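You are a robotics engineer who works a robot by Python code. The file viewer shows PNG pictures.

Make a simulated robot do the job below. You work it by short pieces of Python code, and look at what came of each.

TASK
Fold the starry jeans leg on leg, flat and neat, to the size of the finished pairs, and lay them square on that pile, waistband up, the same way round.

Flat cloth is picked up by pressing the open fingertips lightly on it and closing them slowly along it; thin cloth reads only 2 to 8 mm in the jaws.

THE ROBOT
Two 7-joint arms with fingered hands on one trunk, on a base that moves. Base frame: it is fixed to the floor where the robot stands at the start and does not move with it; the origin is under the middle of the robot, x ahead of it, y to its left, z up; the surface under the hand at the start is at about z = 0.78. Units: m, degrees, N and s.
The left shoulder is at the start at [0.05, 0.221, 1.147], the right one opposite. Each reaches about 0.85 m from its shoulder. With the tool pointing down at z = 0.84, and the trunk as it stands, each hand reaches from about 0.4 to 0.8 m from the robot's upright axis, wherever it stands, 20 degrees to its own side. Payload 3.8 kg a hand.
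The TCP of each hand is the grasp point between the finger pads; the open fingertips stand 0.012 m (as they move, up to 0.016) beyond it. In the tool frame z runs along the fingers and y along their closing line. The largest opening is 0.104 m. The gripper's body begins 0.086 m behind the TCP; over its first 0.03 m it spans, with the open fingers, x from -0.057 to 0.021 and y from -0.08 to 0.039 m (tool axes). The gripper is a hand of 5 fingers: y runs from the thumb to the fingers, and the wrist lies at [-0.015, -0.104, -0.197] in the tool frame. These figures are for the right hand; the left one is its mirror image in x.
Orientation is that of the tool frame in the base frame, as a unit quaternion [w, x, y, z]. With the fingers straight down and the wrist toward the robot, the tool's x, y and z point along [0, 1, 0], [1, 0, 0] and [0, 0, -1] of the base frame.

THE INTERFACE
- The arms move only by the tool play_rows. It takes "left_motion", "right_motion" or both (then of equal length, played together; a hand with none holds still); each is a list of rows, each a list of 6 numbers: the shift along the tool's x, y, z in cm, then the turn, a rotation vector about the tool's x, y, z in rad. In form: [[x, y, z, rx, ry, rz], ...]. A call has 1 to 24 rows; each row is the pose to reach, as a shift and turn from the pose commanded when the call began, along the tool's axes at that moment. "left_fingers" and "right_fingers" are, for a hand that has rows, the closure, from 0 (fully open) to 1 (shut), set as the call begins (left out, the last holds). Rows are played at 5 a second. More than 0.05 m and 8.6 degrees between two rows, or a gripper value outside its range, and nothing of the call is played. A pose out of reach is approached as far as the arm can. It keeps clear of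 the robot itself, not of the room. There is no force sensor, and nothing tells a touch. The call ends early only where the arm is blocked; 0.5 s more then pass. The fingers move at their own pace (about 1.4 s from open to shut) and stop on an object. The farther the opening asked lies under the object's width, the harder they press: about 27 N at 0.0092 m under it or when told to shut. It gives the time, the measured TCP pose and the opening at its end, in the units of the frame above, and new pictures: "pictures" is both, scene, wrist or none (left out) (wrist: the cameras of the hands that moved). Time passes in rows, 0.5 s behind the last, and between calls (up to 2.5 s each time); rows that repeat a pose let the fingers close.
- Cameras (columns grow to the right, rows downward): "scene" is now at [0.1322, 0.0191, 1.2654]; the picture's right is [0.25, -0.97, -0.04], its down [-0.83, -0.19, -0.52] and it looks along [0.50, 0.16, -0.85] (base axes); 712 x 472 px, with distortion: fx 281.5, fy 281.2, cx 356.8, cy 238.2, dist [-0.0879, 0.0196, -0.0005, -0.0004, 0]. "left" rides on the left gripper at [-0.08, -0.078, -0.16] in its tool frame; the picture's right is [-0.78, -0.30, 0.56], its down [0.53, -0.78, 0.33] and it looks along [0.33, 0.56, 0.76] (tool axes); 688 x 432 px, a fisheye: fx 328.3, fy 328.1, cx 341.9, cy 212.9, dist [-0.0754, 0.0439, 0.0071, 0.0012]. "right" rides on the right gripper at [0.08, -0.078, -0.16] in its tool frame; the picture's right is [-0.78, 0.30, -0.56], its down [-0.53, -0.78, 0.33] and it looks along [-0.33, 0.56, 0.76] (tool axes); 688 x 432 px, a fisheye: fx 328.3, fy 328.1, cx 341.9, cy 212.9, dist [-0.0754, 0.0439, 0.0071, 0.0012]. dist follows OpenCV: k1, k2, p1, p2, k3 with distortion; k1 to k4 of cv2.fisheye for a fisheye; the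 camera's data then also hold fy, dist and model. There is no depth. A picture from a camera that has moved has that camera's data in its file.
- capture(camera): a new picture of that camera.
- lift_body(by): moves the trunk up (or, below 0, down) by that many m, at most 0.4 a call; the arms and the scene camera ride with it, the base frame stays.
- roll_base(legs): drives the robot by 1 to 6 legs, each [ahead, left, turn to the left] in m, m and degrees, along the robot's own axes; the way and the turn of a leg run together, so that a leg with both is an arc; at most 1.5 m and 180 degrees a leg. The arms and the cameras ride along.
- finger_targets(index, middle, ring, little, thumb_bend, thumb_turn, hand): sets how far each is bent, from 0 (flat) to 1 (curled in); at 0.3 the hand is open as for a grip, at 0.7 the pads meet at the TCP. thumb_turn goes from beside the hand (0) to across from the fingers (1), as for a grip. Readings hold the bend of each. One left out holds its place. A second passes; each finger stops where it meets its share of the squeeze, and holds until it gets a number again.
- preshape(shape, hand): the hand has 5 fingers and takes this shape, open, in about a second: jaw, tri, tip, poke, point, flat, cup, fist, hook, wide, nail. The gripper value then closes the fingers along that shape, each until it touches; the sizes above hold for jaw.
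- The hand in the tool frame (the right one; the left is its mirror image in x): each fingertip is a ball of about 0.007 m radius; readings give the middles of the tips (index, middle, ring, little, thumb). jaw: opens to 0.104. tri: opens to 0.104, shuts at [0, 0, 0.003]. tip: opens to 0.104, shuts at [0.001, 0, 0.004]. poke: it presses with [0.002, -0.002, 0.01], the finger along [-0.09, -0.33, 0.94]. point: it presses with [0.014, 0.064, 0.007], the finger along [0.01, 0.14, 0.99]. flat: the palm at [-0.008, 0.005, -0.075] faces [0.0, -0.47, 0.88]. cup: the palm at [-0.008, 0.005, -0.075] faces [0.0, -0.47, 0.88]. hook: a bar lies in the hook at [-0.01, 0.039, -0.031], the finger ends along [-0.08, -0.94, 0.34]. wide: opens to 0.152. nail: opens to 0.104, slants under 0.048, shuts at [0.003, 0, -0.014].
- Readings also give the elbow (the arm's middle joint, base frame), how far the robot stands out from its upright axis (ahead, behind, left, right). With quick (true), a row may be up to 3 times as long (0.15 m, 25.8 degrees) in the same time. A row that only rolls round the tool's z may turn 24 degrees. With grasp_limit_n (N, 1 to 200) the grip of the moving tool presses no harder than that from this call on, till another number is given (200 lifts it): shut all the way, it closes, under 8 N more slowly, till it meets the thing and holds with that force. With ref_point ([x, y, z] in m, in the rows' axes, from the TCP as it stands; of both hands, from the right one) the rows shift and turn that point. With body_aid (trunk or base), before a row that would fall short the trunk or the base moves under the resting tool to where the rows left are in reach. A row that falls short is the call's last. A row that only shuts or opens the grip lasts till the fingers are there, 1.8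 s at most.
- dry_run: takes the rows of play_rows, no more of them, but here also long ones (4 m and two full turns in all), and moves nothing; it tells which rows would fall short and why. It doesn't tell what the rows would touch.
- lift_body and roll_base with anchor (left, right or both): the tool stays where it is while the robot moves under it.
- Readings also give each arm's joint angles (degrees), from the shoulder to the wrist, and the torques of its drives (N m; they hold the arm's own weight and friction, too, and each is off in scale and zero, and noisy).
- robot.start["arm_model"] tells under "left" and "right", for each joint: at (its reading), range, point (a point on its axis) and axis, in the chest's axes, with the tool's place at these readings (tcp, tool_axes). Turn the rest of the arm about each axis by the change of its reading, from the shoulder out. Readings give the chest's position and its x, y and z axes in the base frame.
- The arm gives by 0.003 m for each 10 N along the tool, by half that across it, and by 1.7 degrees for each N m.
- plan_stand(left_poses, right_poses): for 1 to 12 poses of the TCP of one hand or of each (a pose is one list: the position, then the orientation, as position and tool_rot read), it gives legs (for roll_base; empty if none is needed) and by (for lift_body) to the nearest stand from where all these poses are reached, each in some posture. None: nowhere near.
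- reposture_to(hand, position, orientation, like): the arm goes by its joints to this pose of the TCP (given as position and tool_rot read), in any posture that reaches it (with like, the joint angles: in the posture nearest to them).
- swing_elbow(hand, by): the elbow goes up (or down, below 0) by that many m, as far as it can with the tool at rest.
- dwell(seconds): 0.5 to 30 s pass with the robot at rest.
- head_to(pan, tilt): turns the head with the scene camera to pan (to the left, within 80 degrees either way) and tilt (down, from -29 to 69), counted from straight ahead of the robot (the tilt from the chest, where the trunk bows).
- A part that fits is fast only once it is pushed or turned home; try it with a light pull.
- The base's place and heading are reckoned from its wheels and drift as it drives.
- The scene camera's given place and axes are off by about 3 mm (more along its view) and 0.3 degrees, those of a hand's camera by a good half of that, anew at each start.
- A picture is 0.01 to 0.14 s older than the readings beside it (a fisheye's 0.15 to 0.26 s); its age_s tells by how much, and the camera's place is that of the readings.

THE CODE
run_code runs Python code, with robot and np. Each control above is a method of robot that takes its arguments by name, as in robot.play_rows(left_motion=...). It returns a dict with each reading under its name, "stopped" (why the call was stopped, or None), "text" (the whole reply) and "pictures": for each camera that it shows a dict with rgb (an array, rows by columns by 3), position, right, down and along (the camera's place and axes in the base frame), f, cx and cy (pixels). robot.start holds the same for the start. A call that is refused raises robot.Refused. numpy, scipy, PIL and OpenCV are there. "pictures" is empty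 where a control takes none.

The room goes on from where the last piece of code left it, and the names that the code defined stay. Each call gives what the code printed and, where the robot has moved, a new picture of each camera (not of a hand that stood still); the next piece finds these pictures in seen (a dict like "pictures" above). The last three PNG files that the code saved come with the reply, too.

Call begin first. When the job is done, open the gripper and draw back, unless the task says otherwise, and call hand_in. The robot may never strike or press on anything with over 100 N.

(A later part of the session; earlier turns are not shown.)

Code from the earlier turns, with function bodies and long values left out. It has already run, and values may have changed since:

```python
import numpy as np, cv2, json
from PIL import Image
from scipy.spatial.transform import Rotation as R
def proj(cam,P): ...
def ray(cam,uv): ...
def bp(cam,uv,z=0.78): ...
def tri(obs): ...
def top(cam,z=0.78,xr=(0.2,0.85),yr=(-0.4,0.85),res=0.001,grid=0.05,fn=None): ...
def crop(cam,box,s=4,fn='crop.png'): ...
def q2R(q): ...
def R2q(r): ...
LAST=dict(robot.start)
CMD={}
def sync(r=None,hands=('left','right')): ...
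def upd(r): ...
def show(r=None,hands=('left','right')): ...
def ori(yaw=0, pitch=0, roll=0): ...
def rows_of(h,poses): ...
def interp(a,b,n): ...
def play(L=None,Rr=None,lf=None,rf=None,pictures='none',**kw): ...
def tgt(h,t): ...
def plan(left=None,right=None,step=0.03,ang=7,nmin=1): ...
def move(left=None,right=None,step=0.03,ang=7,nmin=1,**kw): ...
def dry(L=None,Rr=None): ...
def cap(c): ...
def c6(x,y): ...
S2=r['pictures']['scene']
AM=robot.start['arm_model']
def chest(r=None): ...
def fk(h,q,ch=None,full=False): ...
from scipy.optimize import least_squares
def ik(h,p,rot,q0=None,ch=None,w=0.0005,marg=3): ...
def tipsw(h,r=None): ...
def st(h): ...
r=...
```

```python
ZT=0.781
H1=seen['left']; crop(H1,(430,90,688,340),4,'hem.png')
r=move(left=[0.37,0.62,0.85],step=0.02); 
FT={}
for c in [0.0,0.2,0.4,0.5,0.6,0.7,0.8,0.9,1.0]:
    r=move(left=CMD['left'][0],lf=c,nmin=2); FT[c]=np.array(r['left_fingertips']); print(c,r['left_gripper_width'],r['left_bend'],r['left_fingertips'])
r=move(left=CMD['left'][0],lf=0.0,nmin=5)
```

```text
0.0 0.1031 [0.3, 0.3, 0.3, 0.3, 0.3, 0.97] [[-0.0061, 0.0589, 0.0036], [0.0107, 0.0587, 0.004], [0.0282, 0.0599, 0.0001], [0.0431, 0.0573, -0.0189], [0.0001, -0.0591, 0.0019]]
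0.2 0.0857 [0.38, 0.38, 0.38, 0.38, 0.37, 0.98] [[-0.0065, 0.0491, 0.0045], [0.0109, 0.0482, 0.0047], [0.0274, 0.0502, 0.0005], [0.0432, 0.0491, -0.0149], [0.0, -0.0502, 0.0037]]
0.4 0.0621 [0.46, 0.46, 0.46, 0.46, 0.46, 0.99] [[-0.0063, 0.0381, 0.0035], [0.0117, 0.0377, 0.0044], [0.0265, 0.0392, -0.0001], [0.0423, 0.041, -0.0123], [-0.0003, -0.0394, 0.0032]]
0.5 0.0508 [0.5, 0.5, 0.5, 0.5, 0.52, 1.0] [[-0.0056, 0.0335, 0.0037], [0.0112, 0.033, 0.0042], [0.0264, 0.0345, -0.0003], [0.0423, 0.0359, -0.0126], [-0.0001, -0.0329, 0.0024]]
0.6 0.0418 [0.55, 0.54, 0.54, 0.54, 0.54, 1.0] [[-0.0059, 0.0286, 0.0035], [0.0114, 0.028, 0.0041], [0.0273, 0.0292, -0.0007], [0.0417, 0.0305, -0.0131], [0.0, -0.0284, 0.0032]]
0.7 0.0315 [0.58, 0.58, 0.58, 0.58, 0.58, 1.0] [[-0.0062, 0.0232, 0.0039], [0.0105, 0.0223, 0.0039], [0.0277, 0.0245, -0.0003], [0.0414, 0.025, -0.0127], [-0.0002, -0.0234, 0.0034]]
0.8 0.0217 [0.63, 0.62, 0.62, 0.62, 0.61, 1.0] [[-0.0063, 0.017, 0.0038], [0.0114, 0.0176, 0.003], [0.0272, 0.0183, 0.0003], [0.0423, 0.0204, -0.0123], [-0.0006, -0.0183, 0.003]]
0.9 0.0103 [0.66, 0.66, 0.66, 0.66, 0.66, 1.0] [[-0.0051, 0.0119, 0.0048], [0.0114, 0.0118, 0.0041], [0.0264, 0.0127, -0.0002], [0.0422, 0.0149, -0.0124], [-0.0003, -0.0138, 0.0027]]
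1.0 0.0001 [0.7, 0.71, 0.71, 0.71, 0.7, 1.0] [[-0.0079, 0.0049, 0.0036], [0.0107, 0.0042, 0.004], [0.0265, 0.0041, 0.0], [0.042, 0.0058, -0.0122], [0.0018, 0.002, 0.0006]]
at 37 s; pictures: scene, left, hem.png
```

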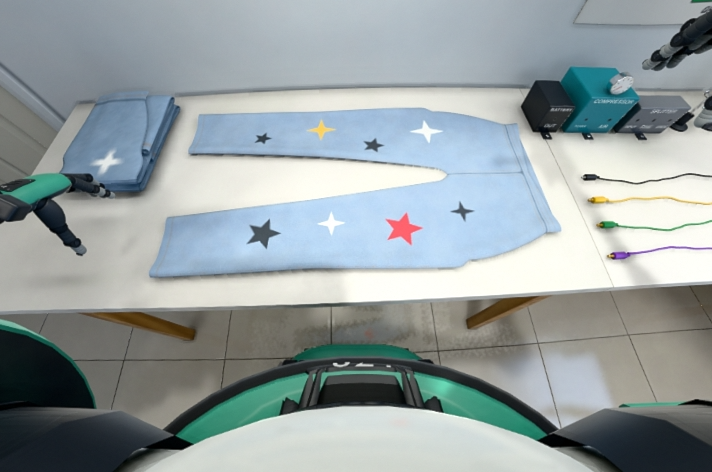

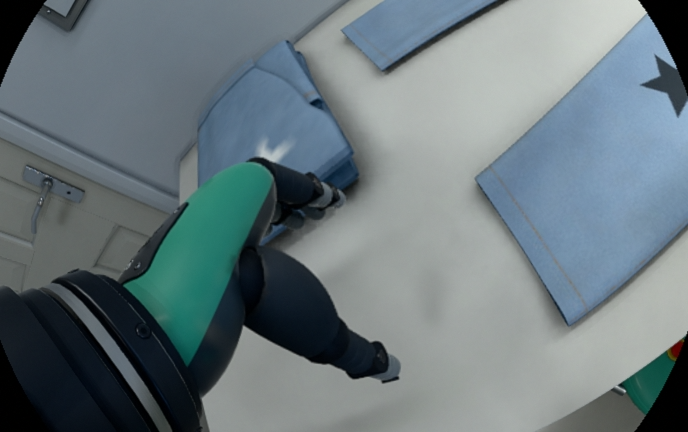

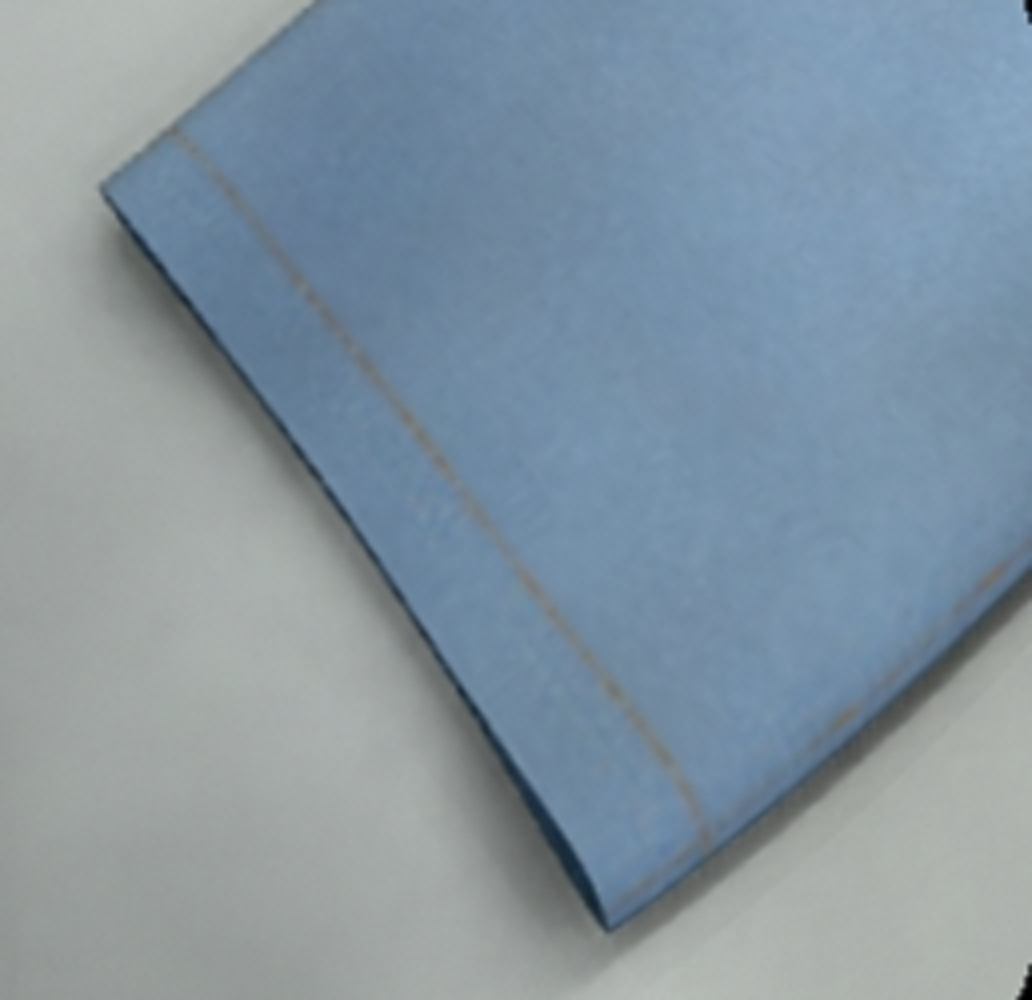

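```python
move(left=[0.40,0.62,0.98])
pl=plan(left=([0.42,0.58,1.0],ori(-85,25)))
t=dry(*pl);print(t)
if 'every row' in t:
    play(*pl); show()
```

```text
every row is in reach
left fingertips at the last pose, as now bent (base frame): [[0.42, 0.529, 1.02], [0.437, 0.528, 1.02], [0.454, 0.531, 1.024], [0.468, 0.543, 1.038], [0.416, 0.635, 0.971]]
t 43.3 stopped None
  left [0.4212, 0.5828, 0.9984] [0.22, 0.975, 0.043, 0.009] w 0.0976 err mm [ 1.2  2.8 -1.6] j [33.7, 66.5, 0.0, 69.8, 125.3, -109.9, -81.5] elbow [0.1288, 0.6313, 1.0537]
  right [0.4519, -0.2752, 1.0525] [-0.001, 0.707, 0.707, 0.0] w 0.1035 err mm [0.4 3.  1.3] j [75.4, 99.1, -51.4, 116.3, -92.0, 67.9, -159.4] elbow [0.035, -0.3711, 1.1729]
at 43 s; pictures: scene, left
```

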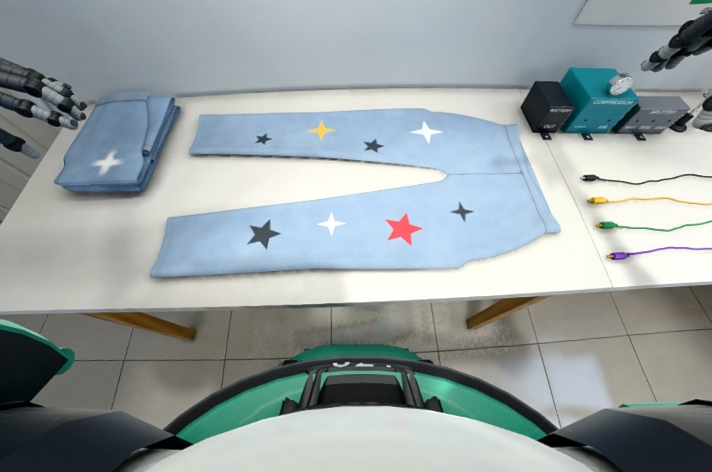

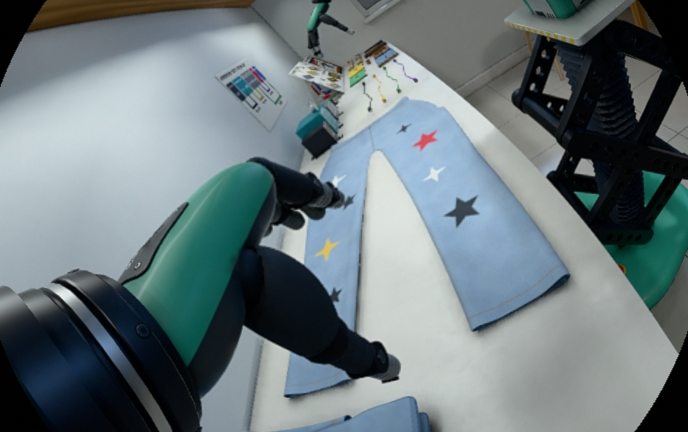

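```python
B=seen['left']; crop(B,(480,0,688,300),4,'body.png')
def bpy(cam,uv,y):
    d=ray(cam,uv); t=(y-cam['position'][1])/d[:,1]; return cam['position']+d*t[:,None]
for y in (0.0,0.045,0.145,0.245,0.29): print(y,np.round(bpy(B,[(505,22),(577,44),(515,98),(549,177),(606,243)],y),3).tolist())
r=move(left=([0.42,0.58,0.98],ori(0,0)),lf=0.0); show()
print(robot.plan_stand(left_poses=[[0.72,0.47,0.81]+R2q(ori(2,-25))],right_poses=[[0.73,-0.15,0.81]+R2q(ori(2,-25))])['text'])
print(robot.plan_stand(left_poses=[[0.31,0.47,0.79]+R2q(ori(2,0))],right_poses=[[0.35,-0.15,0.79]+R2q(ori(2,0))])['text'])
```

```text
0.0 [[0.069, 0.0, 0.9], [-0.092, 0.0, 0.761], [0.139, 0.0, 0.724], [0.135, 0.0, 0.445], [-0.029, 0.0, -0.028]]
0.045 [[0.085, 0.045, 0.914], [-0.065, 0.045, 0.783], [0.151, 0.045, 0.748], [0.147, 0.045, 0.487], [-0.007, 0.045, 0.044]]
0.145 [[0.122, 0.145, 0.943], [-0.006, 0.145, 0.832], [0.178, 0.145, 0.803], [0.174, 0.145, 0.581], [0.044, 0.145, 0.204]]
0.245 [[0.158, 0.245, 0.973], [0.053, 0.245, 0.881], [0.204, 0.245, 0.857], [0.202, 0.245, 0.674], [0.094, 0.245, 0.364]]
0.29 [[0.175, 0.29, 0.986], [0.08, 0.29, 0.903], [0.216, 0.29, 0.881], [0.214, 0.29, 0.716], [0.117, 0.29, 0.436]]
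t 48.4 stopped None
  left [0.4211, 0.5829, 0.9785] [0.002, 0.707, 0.708, 0.001] w 0.0976 err mm [ 1.1  2.9 -1.5] j [-19.3, 63.6, 47.0, 122.0, 69.8, -79.3, 11.8] elbow [0.0176, 0.6334, 1.0381]
  right [0.4515, -0.2753, 1.0528] [-0.001, 0.707, 0.707, 0.0] w 0.1035 err mm [0.  2.9 1.6] j [75.5, 99.1, -51.2, 116.3, -91.9, 68.1, -159.4] elbow [0.0356, -0.3694, 1.1705]
legs: [[0.15, 0.0, 0.0]]
by: -0.1
legs: []
by: 0.0
at 49 s; pictures: scene, left, body.png
```

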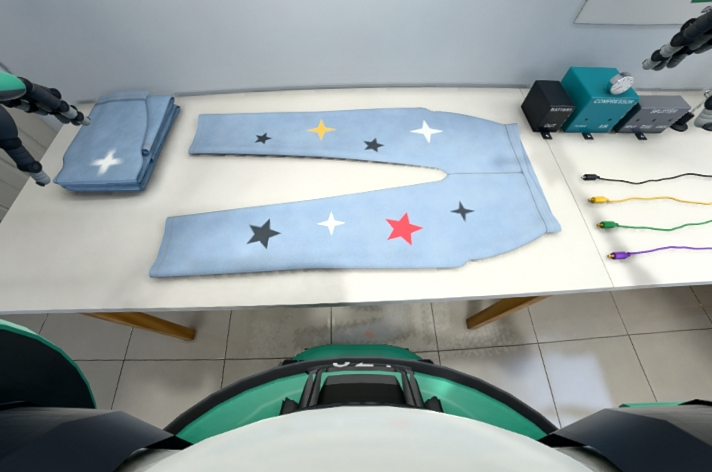

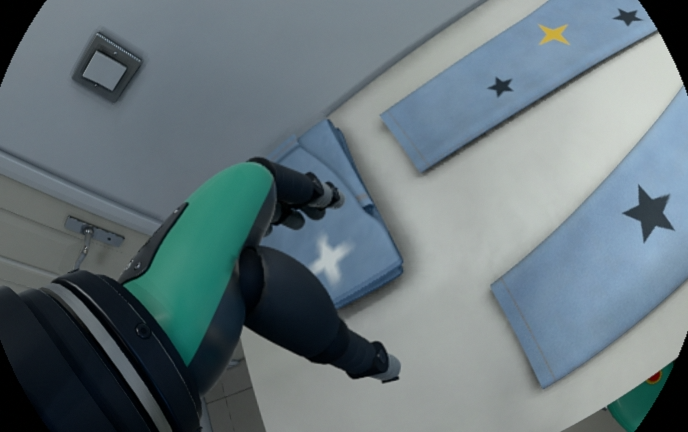

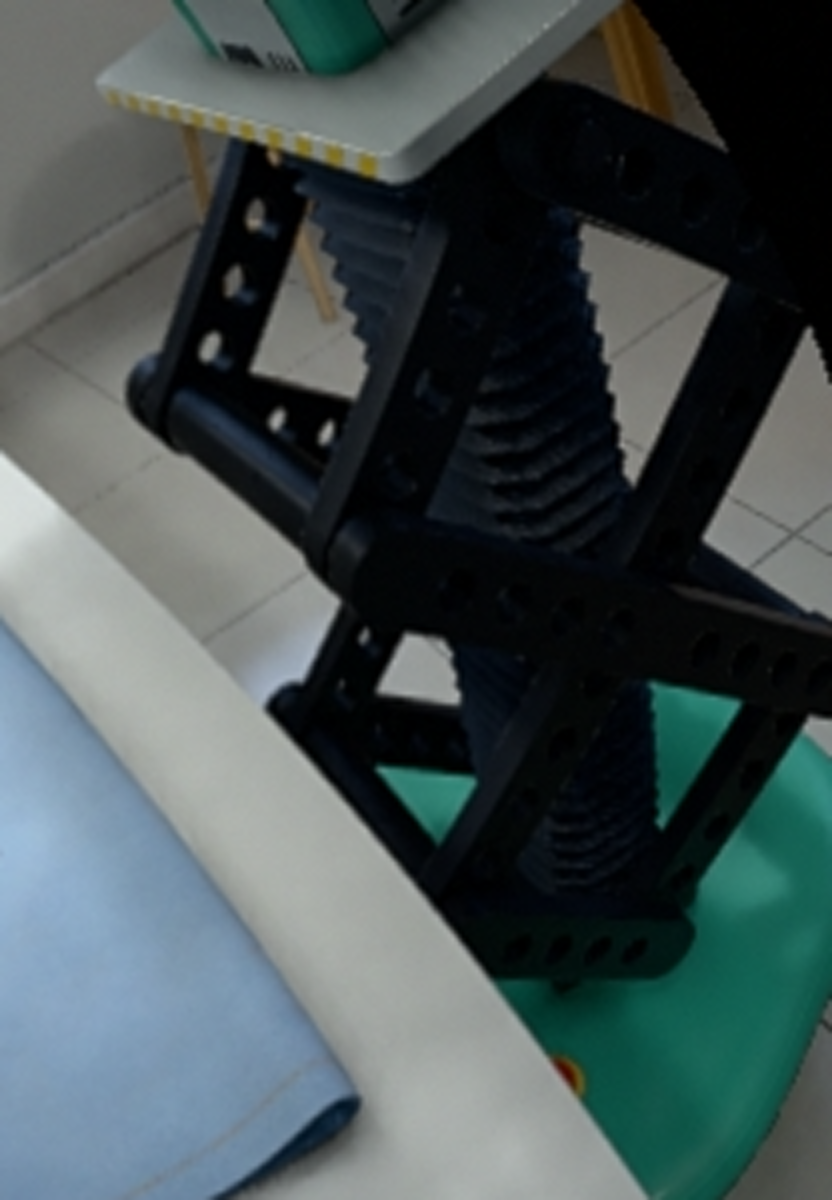

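```python
def iks(h,p,rot,ch=None,n=12,seed=0):
    rs=np.random.RandomState(seed);rg=np.array(AM[h]['range']);out=[]
    for i in range(n):
        q0=rg[:,0]+(rg[:,1]-rg[:,0])*(0.15+0.7*rs.rand(7))
        q,e,a=ik(h,np.array(p),rot,q0,ch)
        if e<0.002 and a<1: out.append((np.round(q),np.round(fk(h,q,ch,True)[2][3],2)))
    return out
for q,e in iks('right',[0.35,-0.16,0.79],ori(2,5)): print(q,e)
print(LAST['left_bend'],LAST['left_fingertips'])
def chs(dx=0,dy=0,dz=0,yaw=0):
    cp,cR=chest(); return cp+np.array([dx,dy,dz]),R.from_euler('z',yaw,degrees=True).as_matrix()@cR
for dx,dz in [(0,0),(0.07,0),(0.07,-0.08),(0.12,-0.1)]:
  for pit in (10,0,-15,-30):
    print(dx,dz,pit,[np.round(ik(h,np.array(p),ori(2,pit),ch=chs(dx,0,dz))[1:],3).tolist() for h,p in (('left',[0.72,0.47,0.81]),('right',[0.73,-0.15,0.81]))])
```

```text
[-39.  41.  19. 141.  27. -54.  23.] [-0.09 -0.28  0.98]
[ 53. 100. -88. 141.   7. -39.  83.] [ 0.04 -0.37  1.16]
[ 115.  109. -144.  141. -161.   42. -121.] [-0.02 -0.36  1.1 ]
[-33.  27.  19. 141.  27. -60.   9.] [-0.09 -0.22  0.93]
[-12. -20.  30. 141.  19. -80. -36.] [-0.02  0.01  0.87]
[ 115.  109. -144.  141. -161.   42. -121.] [-0.02 -0.36  1.1 ]
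[-28.  15.  20. 141.  27. -65.  -2.] [-0.09 -0.17  0.9 ]
[ 115.  109. -144.  141. -161.   42. -121.] [-0.02 -0.36  1.1 ]
[ 23. 102. -60. 141.   3. -39.  92.] [ 0.06 -0.37  1.18]
[0.31, 0.3, 0.3, 0.31, 0.34, 0.97] [[-0.0065, 0.0573, 0.003], [0.011, 0.0592, 0.0035], [0.0271, 0.0599, 0.0], [0.0433, 0.0558, -0.0183], [0.0, -0.06, 0.0024]]
0 0 10 [[0.032, 2.292], [0.0, 0.0]]
0 0 0 [[0.041, 5.177], [0.0, 0.0]]
0 0 -15 [[0.058, 11.112], [0.015, 5.617]]
0 0 -30 [[0.078, 18.381], [0.037, 13.08]]
0.07 0 10 [[0.0, 0.001], [0.0, 0.0]]
0.07 0 0 [[0.0, 0.0], [0.0, 0.0]]
0.07 0 -15 [[0.017, 3.567], [0.0, 0.0]]
0.07 0 -30 [[0.04, 10.333], [0.011, 4.421]]
0.07 -0.08 10 [[0.0, 0.002], [0.0, 0.0]]
0.07 -0.08 0 [[0.0, 0.004], [0.0, 0.0]]
0.07 -0.08 -15 [[0.0, 0.001], [0.0, 0.0]]
0.07 -0.08 -30 [[0.023, 6.812], [0.008, 3.465]]
0.12 -0.1 10 [[0.0, 0.001], [0.0, 0.0]]
0.12 -0.1 0 [[0.0, 0.002], [0.0, 0.0]]
0.12 -0.1 -15 [[0.0, 0.001], [0.0, 0.0]]
0.12 -0.1 -30 [[0.0, 0.001], [0.0, 0.0]]
at 49 s; pictures: none, as the robot has not moved
```

```python
r=upd(robot.roll_base(legs=[[-0.06,0.02,2.2]])); sync(); print(r['robot x, y, heading'])
r=upd(robot.reposture_to(hand='right',position=[0.40,-0.22,1.03],orientation=R2q(ori(2,0)),like=[15,60,20,115,60,-90,15])); sync(); show()
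```

```text
[-0.0604, 0.1642, 2.0]
t 57.6 stopped None
  left [0.3429, 0.6173, 0.9776] [0.003, 0.694, 0.72, 0.002] w 0.0976 err mm [0. 0. 0.] j [-19.2, 63.7, 47.0, 121.9, 69.9, -79.2, 11.7] elbow [-0.0617, 0.6557, 1.0388]
  right [0.4014, -0.2188, 1.03] [-0.001, 0.695, 0.719, 0.003] w 0.1036 err mm [0. 0. 0.] j [8.0, 68.0, 27.3, 121.0, 69.2, -88.9, 19.6] elbow [0.0349, -0.3321, 1.0465]
at 58 s; pictures: scene, right, left
```

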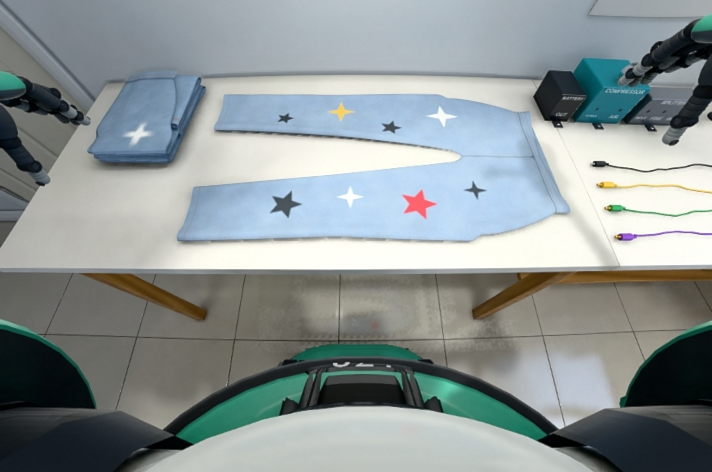

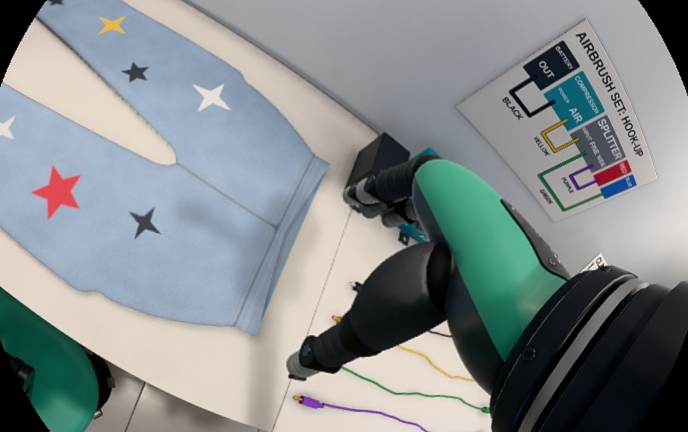

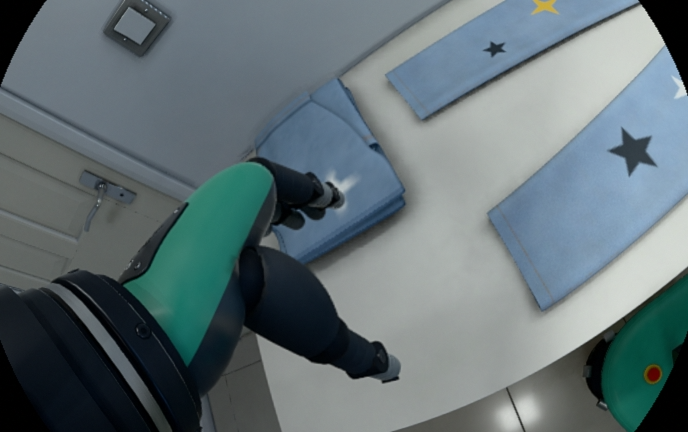

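```python
S3=seen['scene']; top(S3,z=0.787,fn='t_scene.png')
r=move(left=([0.315,0.465,0.85],ori(2,4)),right=([0.365,-0.15,0.85],ori(12,4)),lf=0.55,rf=0.55); show()
r=upd(robot.dwell(seconds=0.5))
Lc=cap('left');Rc=cap('right')
def mark(im,pts,xr,yr,res,col=(0,255,0)):
    for p in pts: cv2.circle(im,(int((yr[1]-p[1])/res),int((xr[1]-p[0])/res)),max(2,int(0.007/res)),col,1)
    return im
def topm(cam,z,xr,yr,res,hands=(),grid=0.02,gain=1.0):
    g=dict(cam);g['rgb']=np.clip(cam['rgb']*gain,0,255).astype(np.uint8)
    im=top(g,z,xr,yr,res,grid)
    for h in hands: mark(im,tipsw(h),xr,yr,res)
    return im
a=topm(Lc,0.786,(0.24,0.48),(0.34,0.58),0.0004,['left'],gain=1.3);b=topm(Rc,0.786,(0.28,0.52),(-0.28,-0.04),0.0004,['right'])
n=min(len(a),len(b));Image.fromarray(np.hstack([a[:n],b[:n]])).save('t_h.png')
```

```text
t 61.6 stopped None
  left [0.3156, 0.4626, 0.851] [0.024, 0.695, 0.719, 0.022] w 0.0471 err mm [ 0.6 -2.4  1. ] j [-25.6, 56.1, 17.2, 142.8, 33.1, -66.4, 37.7] elbow [-0.0868, 0.6284, 0.9992]
  right [0.3614, -0.151, 0.8489] [0.021, 0.628, 0.778, 0.024] w 0.0456 err mm [-3.6 -1.  -1.1] j [-18.1, 44.9, 22.4, 132.8, 47.1, -67.7, 7.4] elbow [-0.056, -0.2709, 0.9551]
at 62 s; pictures: scene, right, left, t_scene.png, t_h.png
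```

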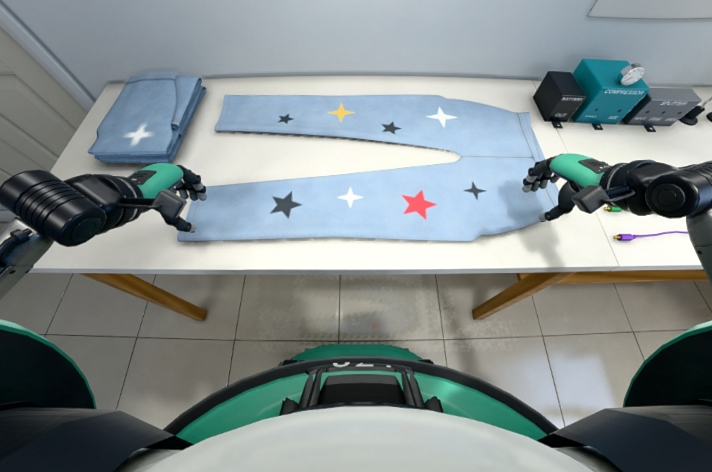

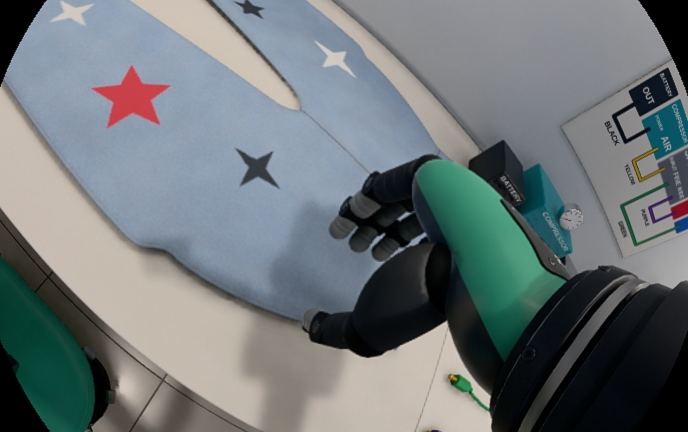

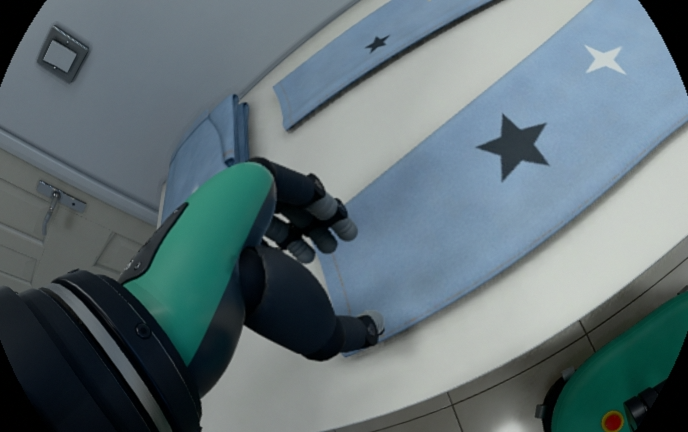

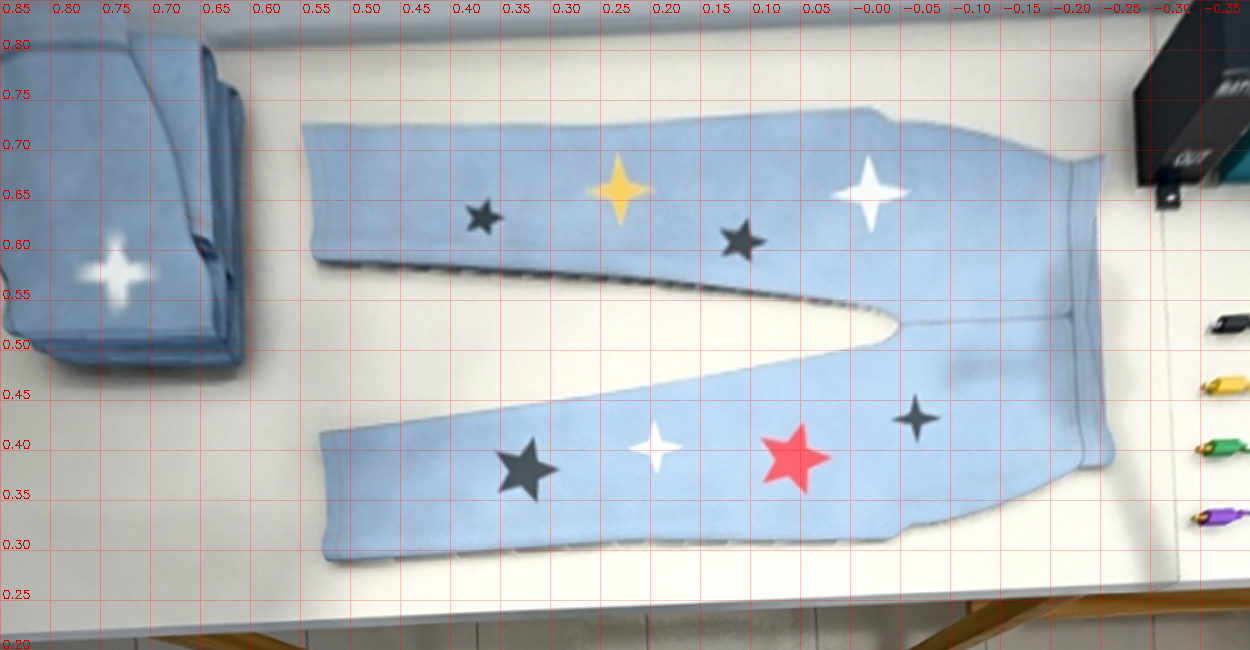

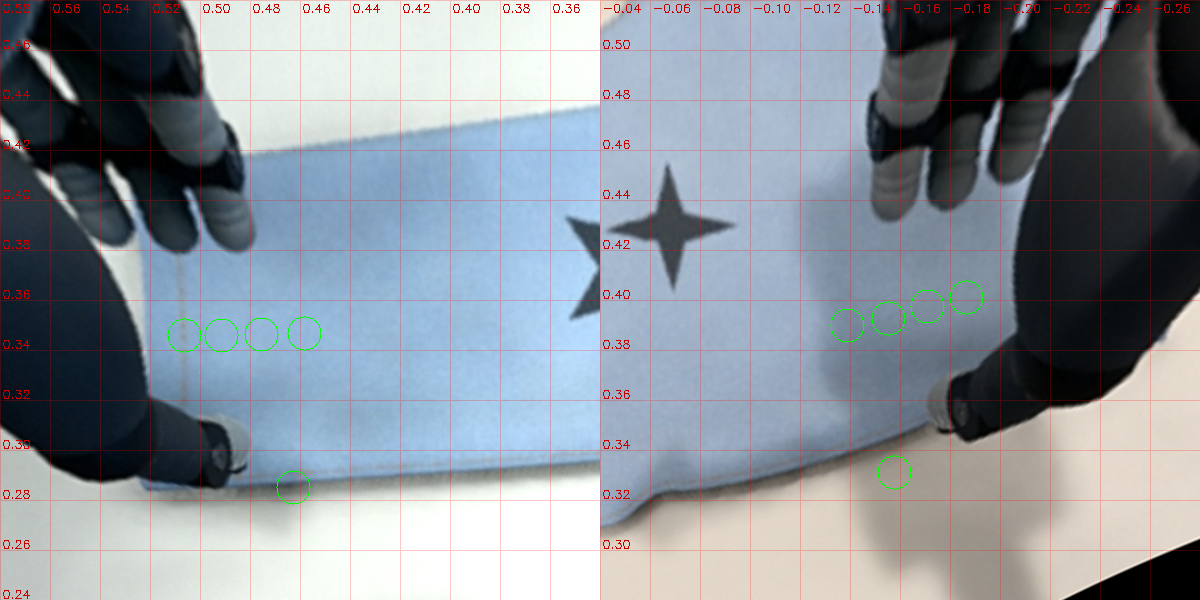

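```python
def jac(h,q):
    p0,_=fk(h,q);J=np.zeros((3,7))
    for i in range(7):
        d=np.array(q,float);d[i]+=0.1;J[:,i]=(fk(h,d)[0]-p0)/np.radians(0.1)
    return J
SIG=np.array([0.35,0.5,0.2,0.15,0.04,0.05,0.03])
def force(h,t0):
    q=LAST[h+'_joint angles'];J=jac(h,q);dt=np.array(LAST[h+'_joint torques'])-t0
    A=J.T/SIG[:,None]
    return np.linalg.solve(A.T@A+np.eye(3)*0.02,A.T@(-dt/SIG))
def tq(h): return np.array(LAST[h+'_joint torques'])
def mv(h,t,**kw):
    f=kw.pop('f',None)
    if f is not None: kw['lf' if h=='left' else 'rf']=f
    return move(**{h:t},**kw)
def touch(h,F=4,zmin=0.785,step=0.0015,verbose=True,t0=None):
    t0=tq(h) if t0 is None else t0
    while CMD[h][0][2]-step>=zmin-1e-6:
        mv(h,CMD[h][0]-[0,0,step]); f=force(h,t0)
        if verbose: print(h,'cmd z %.4f'%CMD[h][0][2],'z',LAST[h+'_position'][2],'tipz',np.round(tipsw(h)[:,2],4),'F',np.round(f,1))
        if f[2]>F: break
    return t0
move(left=([0.308,0.47,0.806],ori(2,4)),step=0.015); st('left')
T0L=touch('left',F=4)
```

```text
left cmd [0.308 0.47  0.806] pos [0.3083, 0.4708, 0.8065] w 0.0471 bend [0.52, 0.52, 0.52, 0.52, 0.52, 1.0] tipz [0.8045 0.8042 0.8075 0.8205 0.8019] tq [2.64, 6.31, 4.68, 3.4, -0.49, 1.08, 0.09]
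left cmd z 0.8045 z 0.805 tipz [0.8031 0.8028 0.806  0.819  0.8004] F [-0.9  0.5  1.6]
left cmd z 0.8030 z 0.8041 tipz [0.8022 0.8019 0.8051 0.8181 0.7995] F [-0.4  0.1  0.5]
left cmd z 0.8015 z 0.802 tipz [0.8001 0.7998 0.803  0.816  0.7974] F [ 1.3  0.1 -1. ]
left cmd z 0.8000 z 0.7999 tipz [0.7979 0.7976 0.8008 0.8138 0.7953] F [-0.8  0.2  1.1]
left cmd z 0.7985 z 0.7979 tipz [0.7959 0.7956 0.7988 0.8118 0.7933] F [-1.   0.3  1.5]
left cmd z 0.7970 z 0.7975 tipz [0.7955 0.7952 0.7984 0.8114 0.7929] F [ 1.1 -0.3 -0.4]
left cmd z 0.7955 z 0.7969 tipz [0.7949 0.7946 0.7978 0.8108 0.7923] F [-0.7  0.2  1.1]
left cmd z 0.7940 z 0.7948 tipz [0.7927 0.7924 0.7956 0.8086 0.7903] F [-0.4  0.1  0.4]
left cmd z 0.7925 z 0.795 tipz [0.7931 0.7928 0.796  0.809  0.7902] F [-0.7  0.1  3.6]
left cmd z 0.7910 z 0.7948 tipz [0.7929 0.7926 0.7958 0.8088 0.7894] F [ 0.8 -0.   4.5]
at 69 s; pictures: scene, left
```

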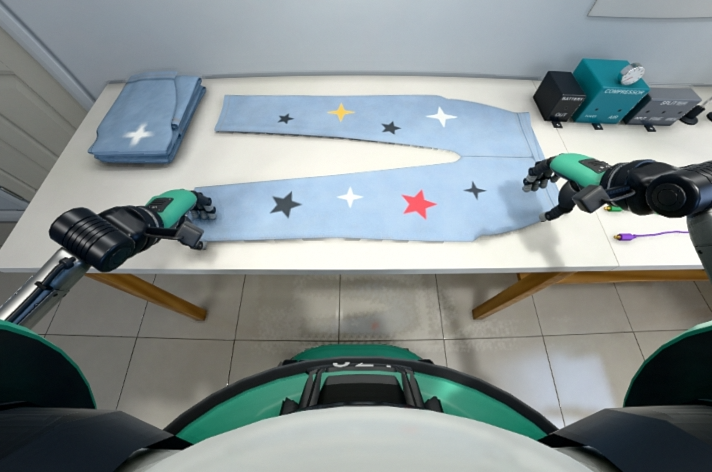

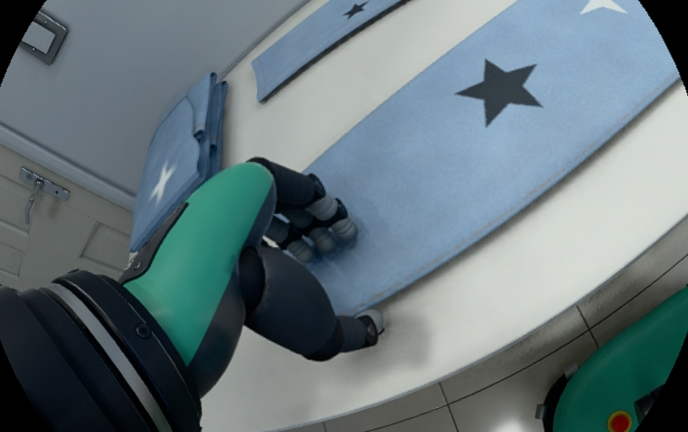

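```python
def ydir(h):
    y=CMD[h][1].apply([0,1,0]);y[2]=0;return y/np.linalg.norm(y)
def wc(cam,h,s=3):
    box=(230,160,450,380) if h=='left' else (238,160,458,380)
    im=cam['rgb'][box[1]:box[3],box[0]:box[2]].astype(float); im=np.clip(im*1.4,0,255).astype(np.uint8)
    return cv2.resize(im,None,fx=s,fy=s,interpolation=cv2.INTER_CUBIC)
def sheet(ims,fn,nc=3):
    while len(ims)%nc: ims=ims+[np.zeros_like(ims[0])]
    Image.fromarray(np.vstack([np.hstack(ims[i:i+nc]) for i in range(0,len(ims),nc)])).save(fn)
def closeslow(h,c0,cs,comp=0.7,t0=None,pic=True,dz=0):
    ims=[];c=c0
    for c1 in cs:
        d=(c1-c)*0.052*comp
        r=mv(h,CMD[h][0]+ydir(h)*d+[0,0,dz],f=c1,nmin=2); c=c1
        print(h,c1,'w',r[h+'_gripper_width'],'pos',r[h+'_position'],'tipz',np.round(tipsw(h)[:,2],4),'F',np.round(force(h,t0),1) if t0 is not None else '')
        if pic: ims.append(wc(cap(h),h,2))
    return ims
ims=closeslow('left',0.55,[0.62,0.69,0.76,0.83,0.90,1.0],t0=T0L); sheet(ims,'close.png')
```

```text
left 0.62 w 0.03 pos [0.3107, 0.4688, 0.7931] tipz [0.7915 0.7914 0.7944 0.8062 0.7921] F [-0.  -0.2  0.5]
left 0.69 w 0.0315 pos [0.3133, 0.4692, 0.7934] tipz [0.7903 0.7914 0.7943 0.8074 0.7883] F [ 3.8 -0.7  2.7]
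left 0.76 w 0.0206 pos [0.3153, 0.469, 0.7912] tipz [0.7901 0.7908 0.7915 0.8041 0.7933] F [ 1.3 -0.6  1.4]
left 0.83 w 0.0166 pos [0.3179, 0.4693, 0.7927] tipz [0.791  0.791  0.7929 0.8062 0.7885] F [ 1.6 -0.7  2.8]
left 0.9 w 0.0124 pos [0.3216, 0.4708, 0.7919] tipz [0.7891 0.7902 0.7923 0.8053 0.7915] F [ 0.6 -0.6  1.3]
left 1.0 w 0.0071 pos [0.3243, 0.4697, 0.7925] tipz [0.7899 0.7909 0.7923 0.8041 0.7942] F [-0.1  0.1  4. ]
at 75 s; pictures: scene, left, close.png
```

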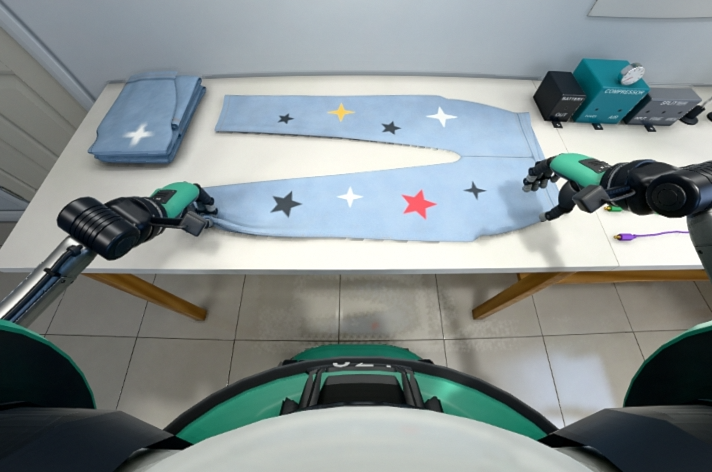

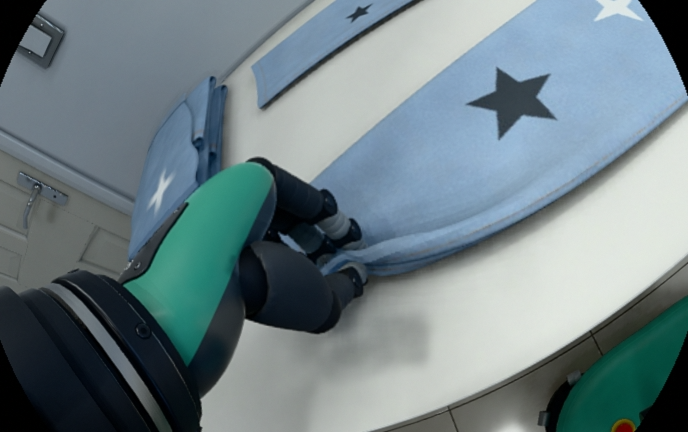

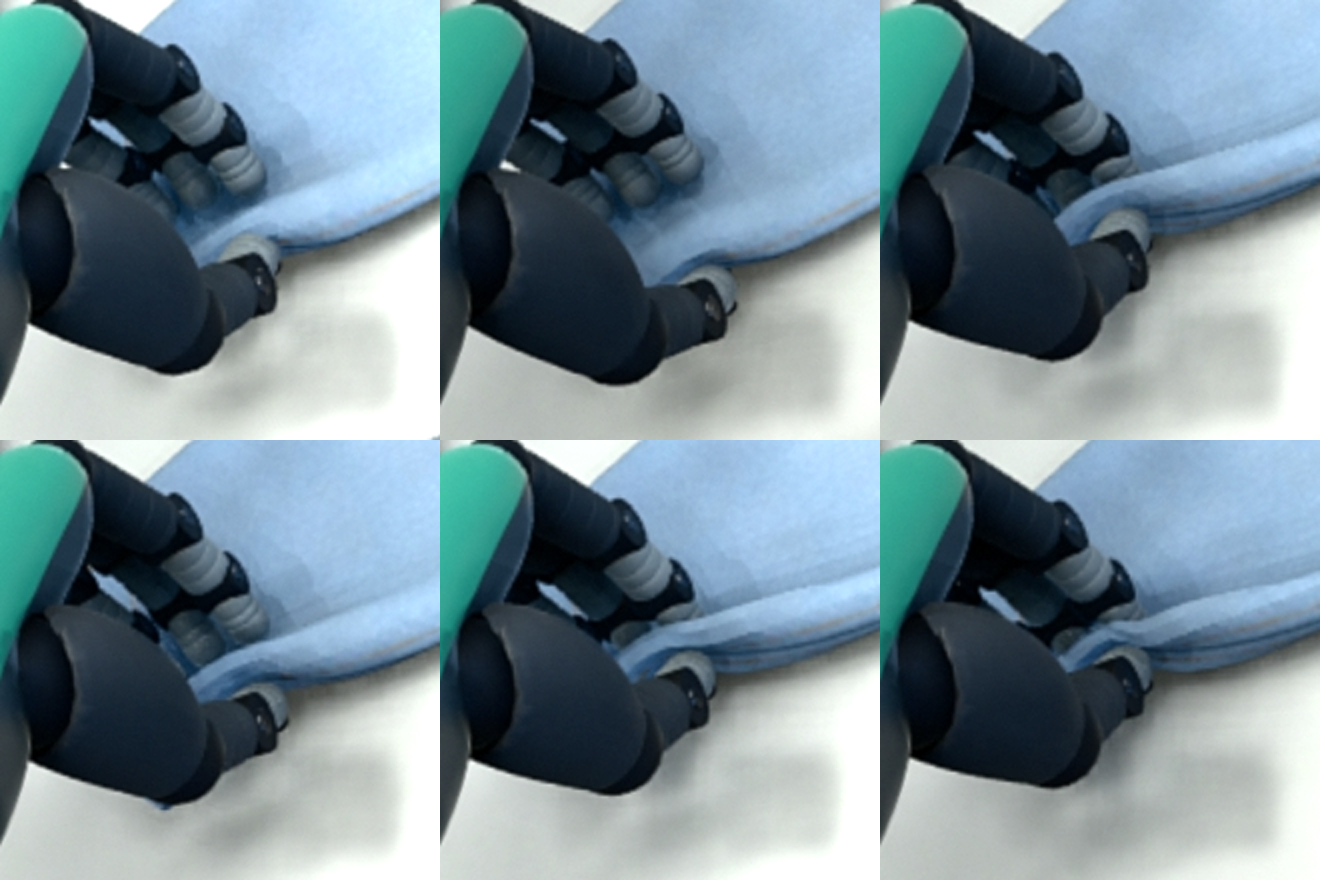

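```python
move(right=([0.369,-0.15,0.804],ori(12,4)),step=0.015); st('right')
T0R=touch('right',F=3.5)
ims=[wc(cap('right'),'right',2)]
ims+=closeslow('right',0.55,[0.64,0.73,0.82,0.91,1.0],t0=T0R); sheet(ims,'close.png')
```

```text
right cmd [ 0.369 -0.15   0.804] pos [0.3675, -0.1522, 0.8039] w 0.0456 bend [0.52, 0.52, 0.52, 0.52, 0.53, 1.0] tipz [0.8012 0.8022 0.8068 0.818  0.7987] tq [2.66, 6.49, 3.48, 4.71, -0.06, 0.97, 0.02]
right cmd z 0.8025 z 0.8015 tipz [0.7988 0.7998 0.8044 0.8156 0.7963] F [-1.2 -0.1  1.2]
right cmd z 0.8010 z 0.8015 tipz [0.7988 0.7998 0.8044 0.8156 0.7963] F [-1.3  0.1  1.2]
right cmd z 0.7995 z 0.7982 tipz [0.7955 0.7965 0.8011 0.8123 0.793 ] F [-0.9  0.2  0.4]
right cmd z 0.7980 z 0.7989 tipz [0.7962 0.7972 0.8018 0.813  0.7937] F [-1.  -0.   0.7]
right cmd z 0.7965 z 0.7961 tipz [0.7934 0.7944 0.799  0.8102 0.7909] F [-0.1  0.5 -0.8]
right cmd z 0.7950 z 0.7938 tipz [0.7911 0.7921 0.7967 0.8079 0.7886] F [-1.4 -0.1  1.4]
right cmd z 0.7935 z 0.7948 tipz [0.7921 0.7931 0.7977 0.8089 0.7896] F [-1.2 -0.3  3.8]
right 0.64 w 0.0254 pos [0.3695, -0.152, 0.7931] tipz [0.7919 0.792  0.7939 0.8065 0.795 ] F [ 0.4  0.4 -0.9]
right 0.73 w 0.0295 pos [0.372, -0.1518, 0.7926] tipz [0.7909 0.7896 0.7945 0.8061 0.7882] F [0.3 0.4 0.8]
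right 0.82 w 0.0178 pos [0.3761, -0.1507, 0.7927] tipz [0.791  0.7917 0.7937 0.8058 0.7943] F [-0.2  0.6  0.4]
right 0.91 w 0.0082 pos [0.3796, -0.1492, 0.7927] tipz [0.7901 0.7895 0.7923 0.805  0.7914] F [-1.8 -0.2  2.4]
right 1.0 w 0.003 pos [0.3834, -0.1511, 0.7935] tipz [0.7898 0.7911 0.7926 0.8055 0.7929] F [-1.2  0.9  3.8]
at 85 s; pictures: scene, right, left, close.png
```

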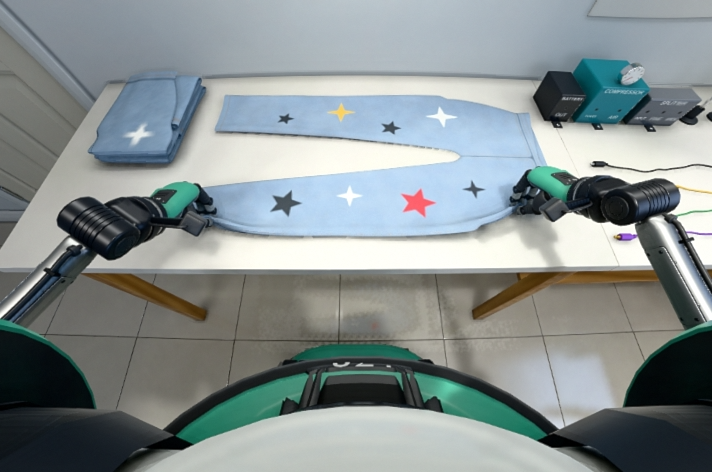

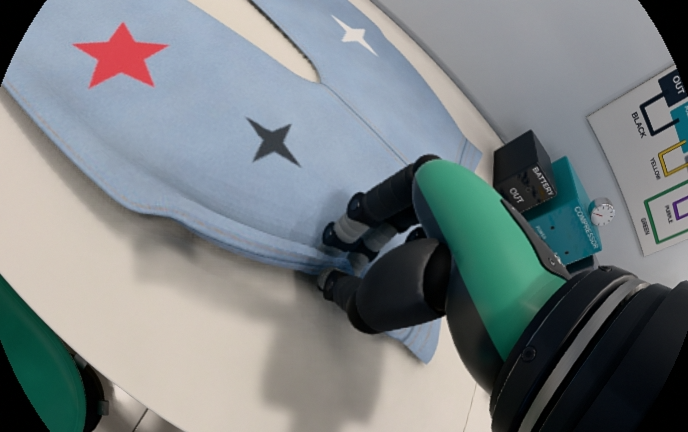

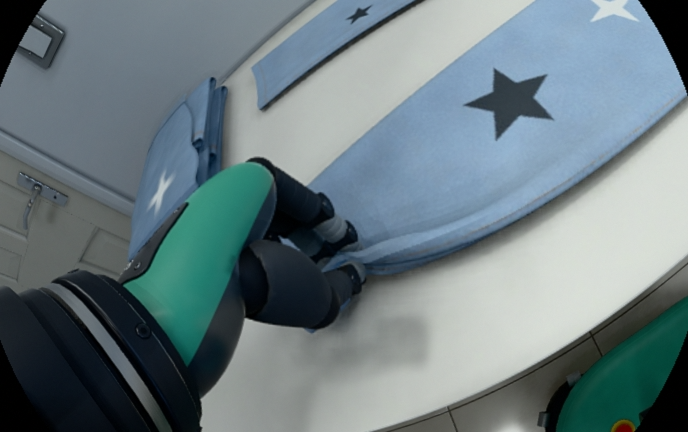

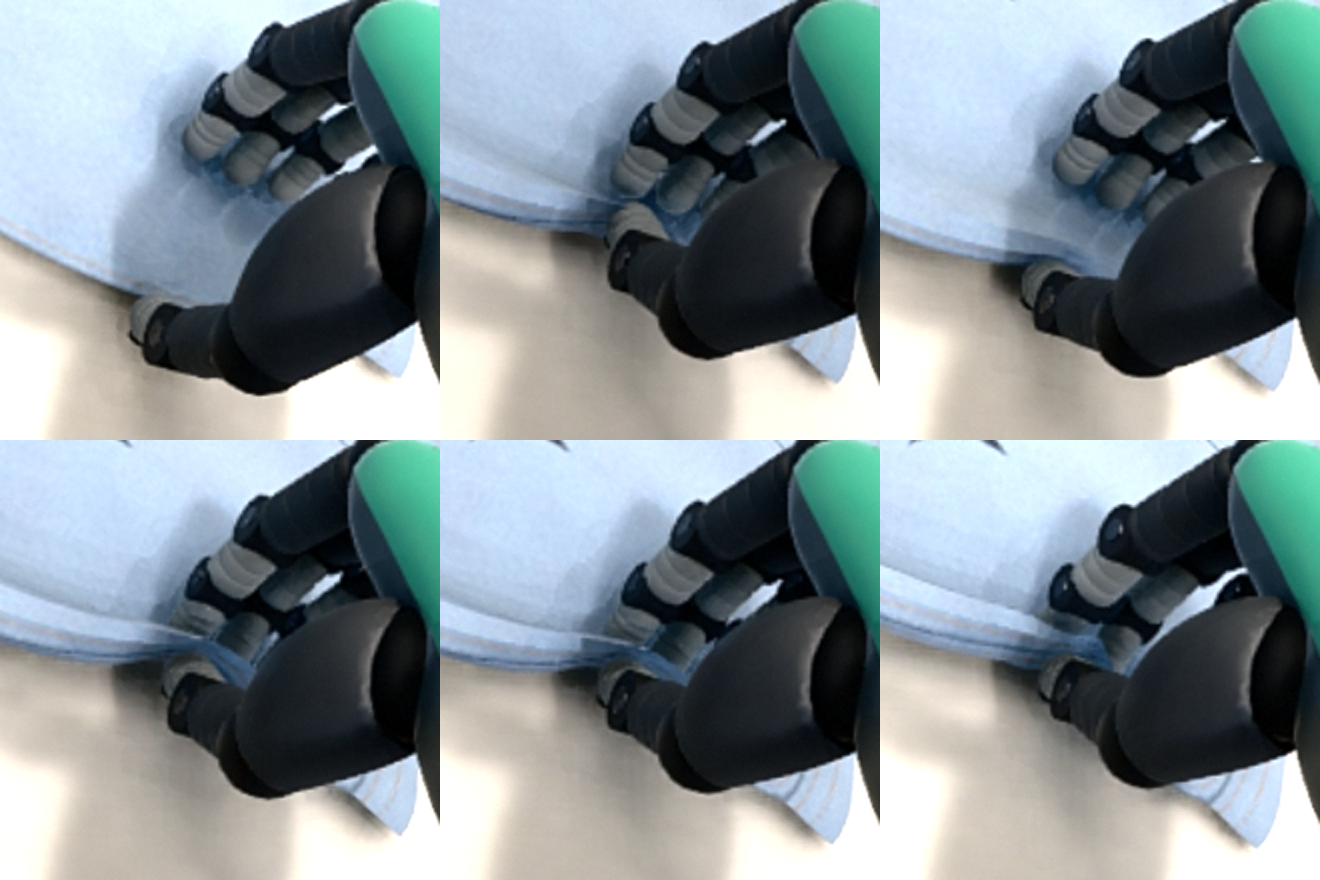

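```python
r=move(left=([0.335,0.47,0.84],ori(2,4)),right=([0.392,-0.15,0.835],ori(10,4)),step=0.008); show()
```

```text
t 86.4 stopped None
  left [0.3357, 0.4709, 0.8403] [0.025, 0.695, 0.718, 0.022] w 0.002 err mm [0.7 0.9 0.3] j [-20.1, 56.8, 12.4, 138.0, 33.3, -64.9, 36.7] elbow [-0.0743, 0.6308, 0.9955]
  right [0.3893, -0.1526, 0.8351] [0.02, 0.642, 0.766, 0.026] w 0.0001 err mm [-2.7 -2.6  0.1] j [-11.1, 45.3, 15.5, 127.2, 43.8, -66.7, 9.3] elbow [-0.033, -0.2691, 0.9481]
at 87 s; pictures: scene, right, left
```

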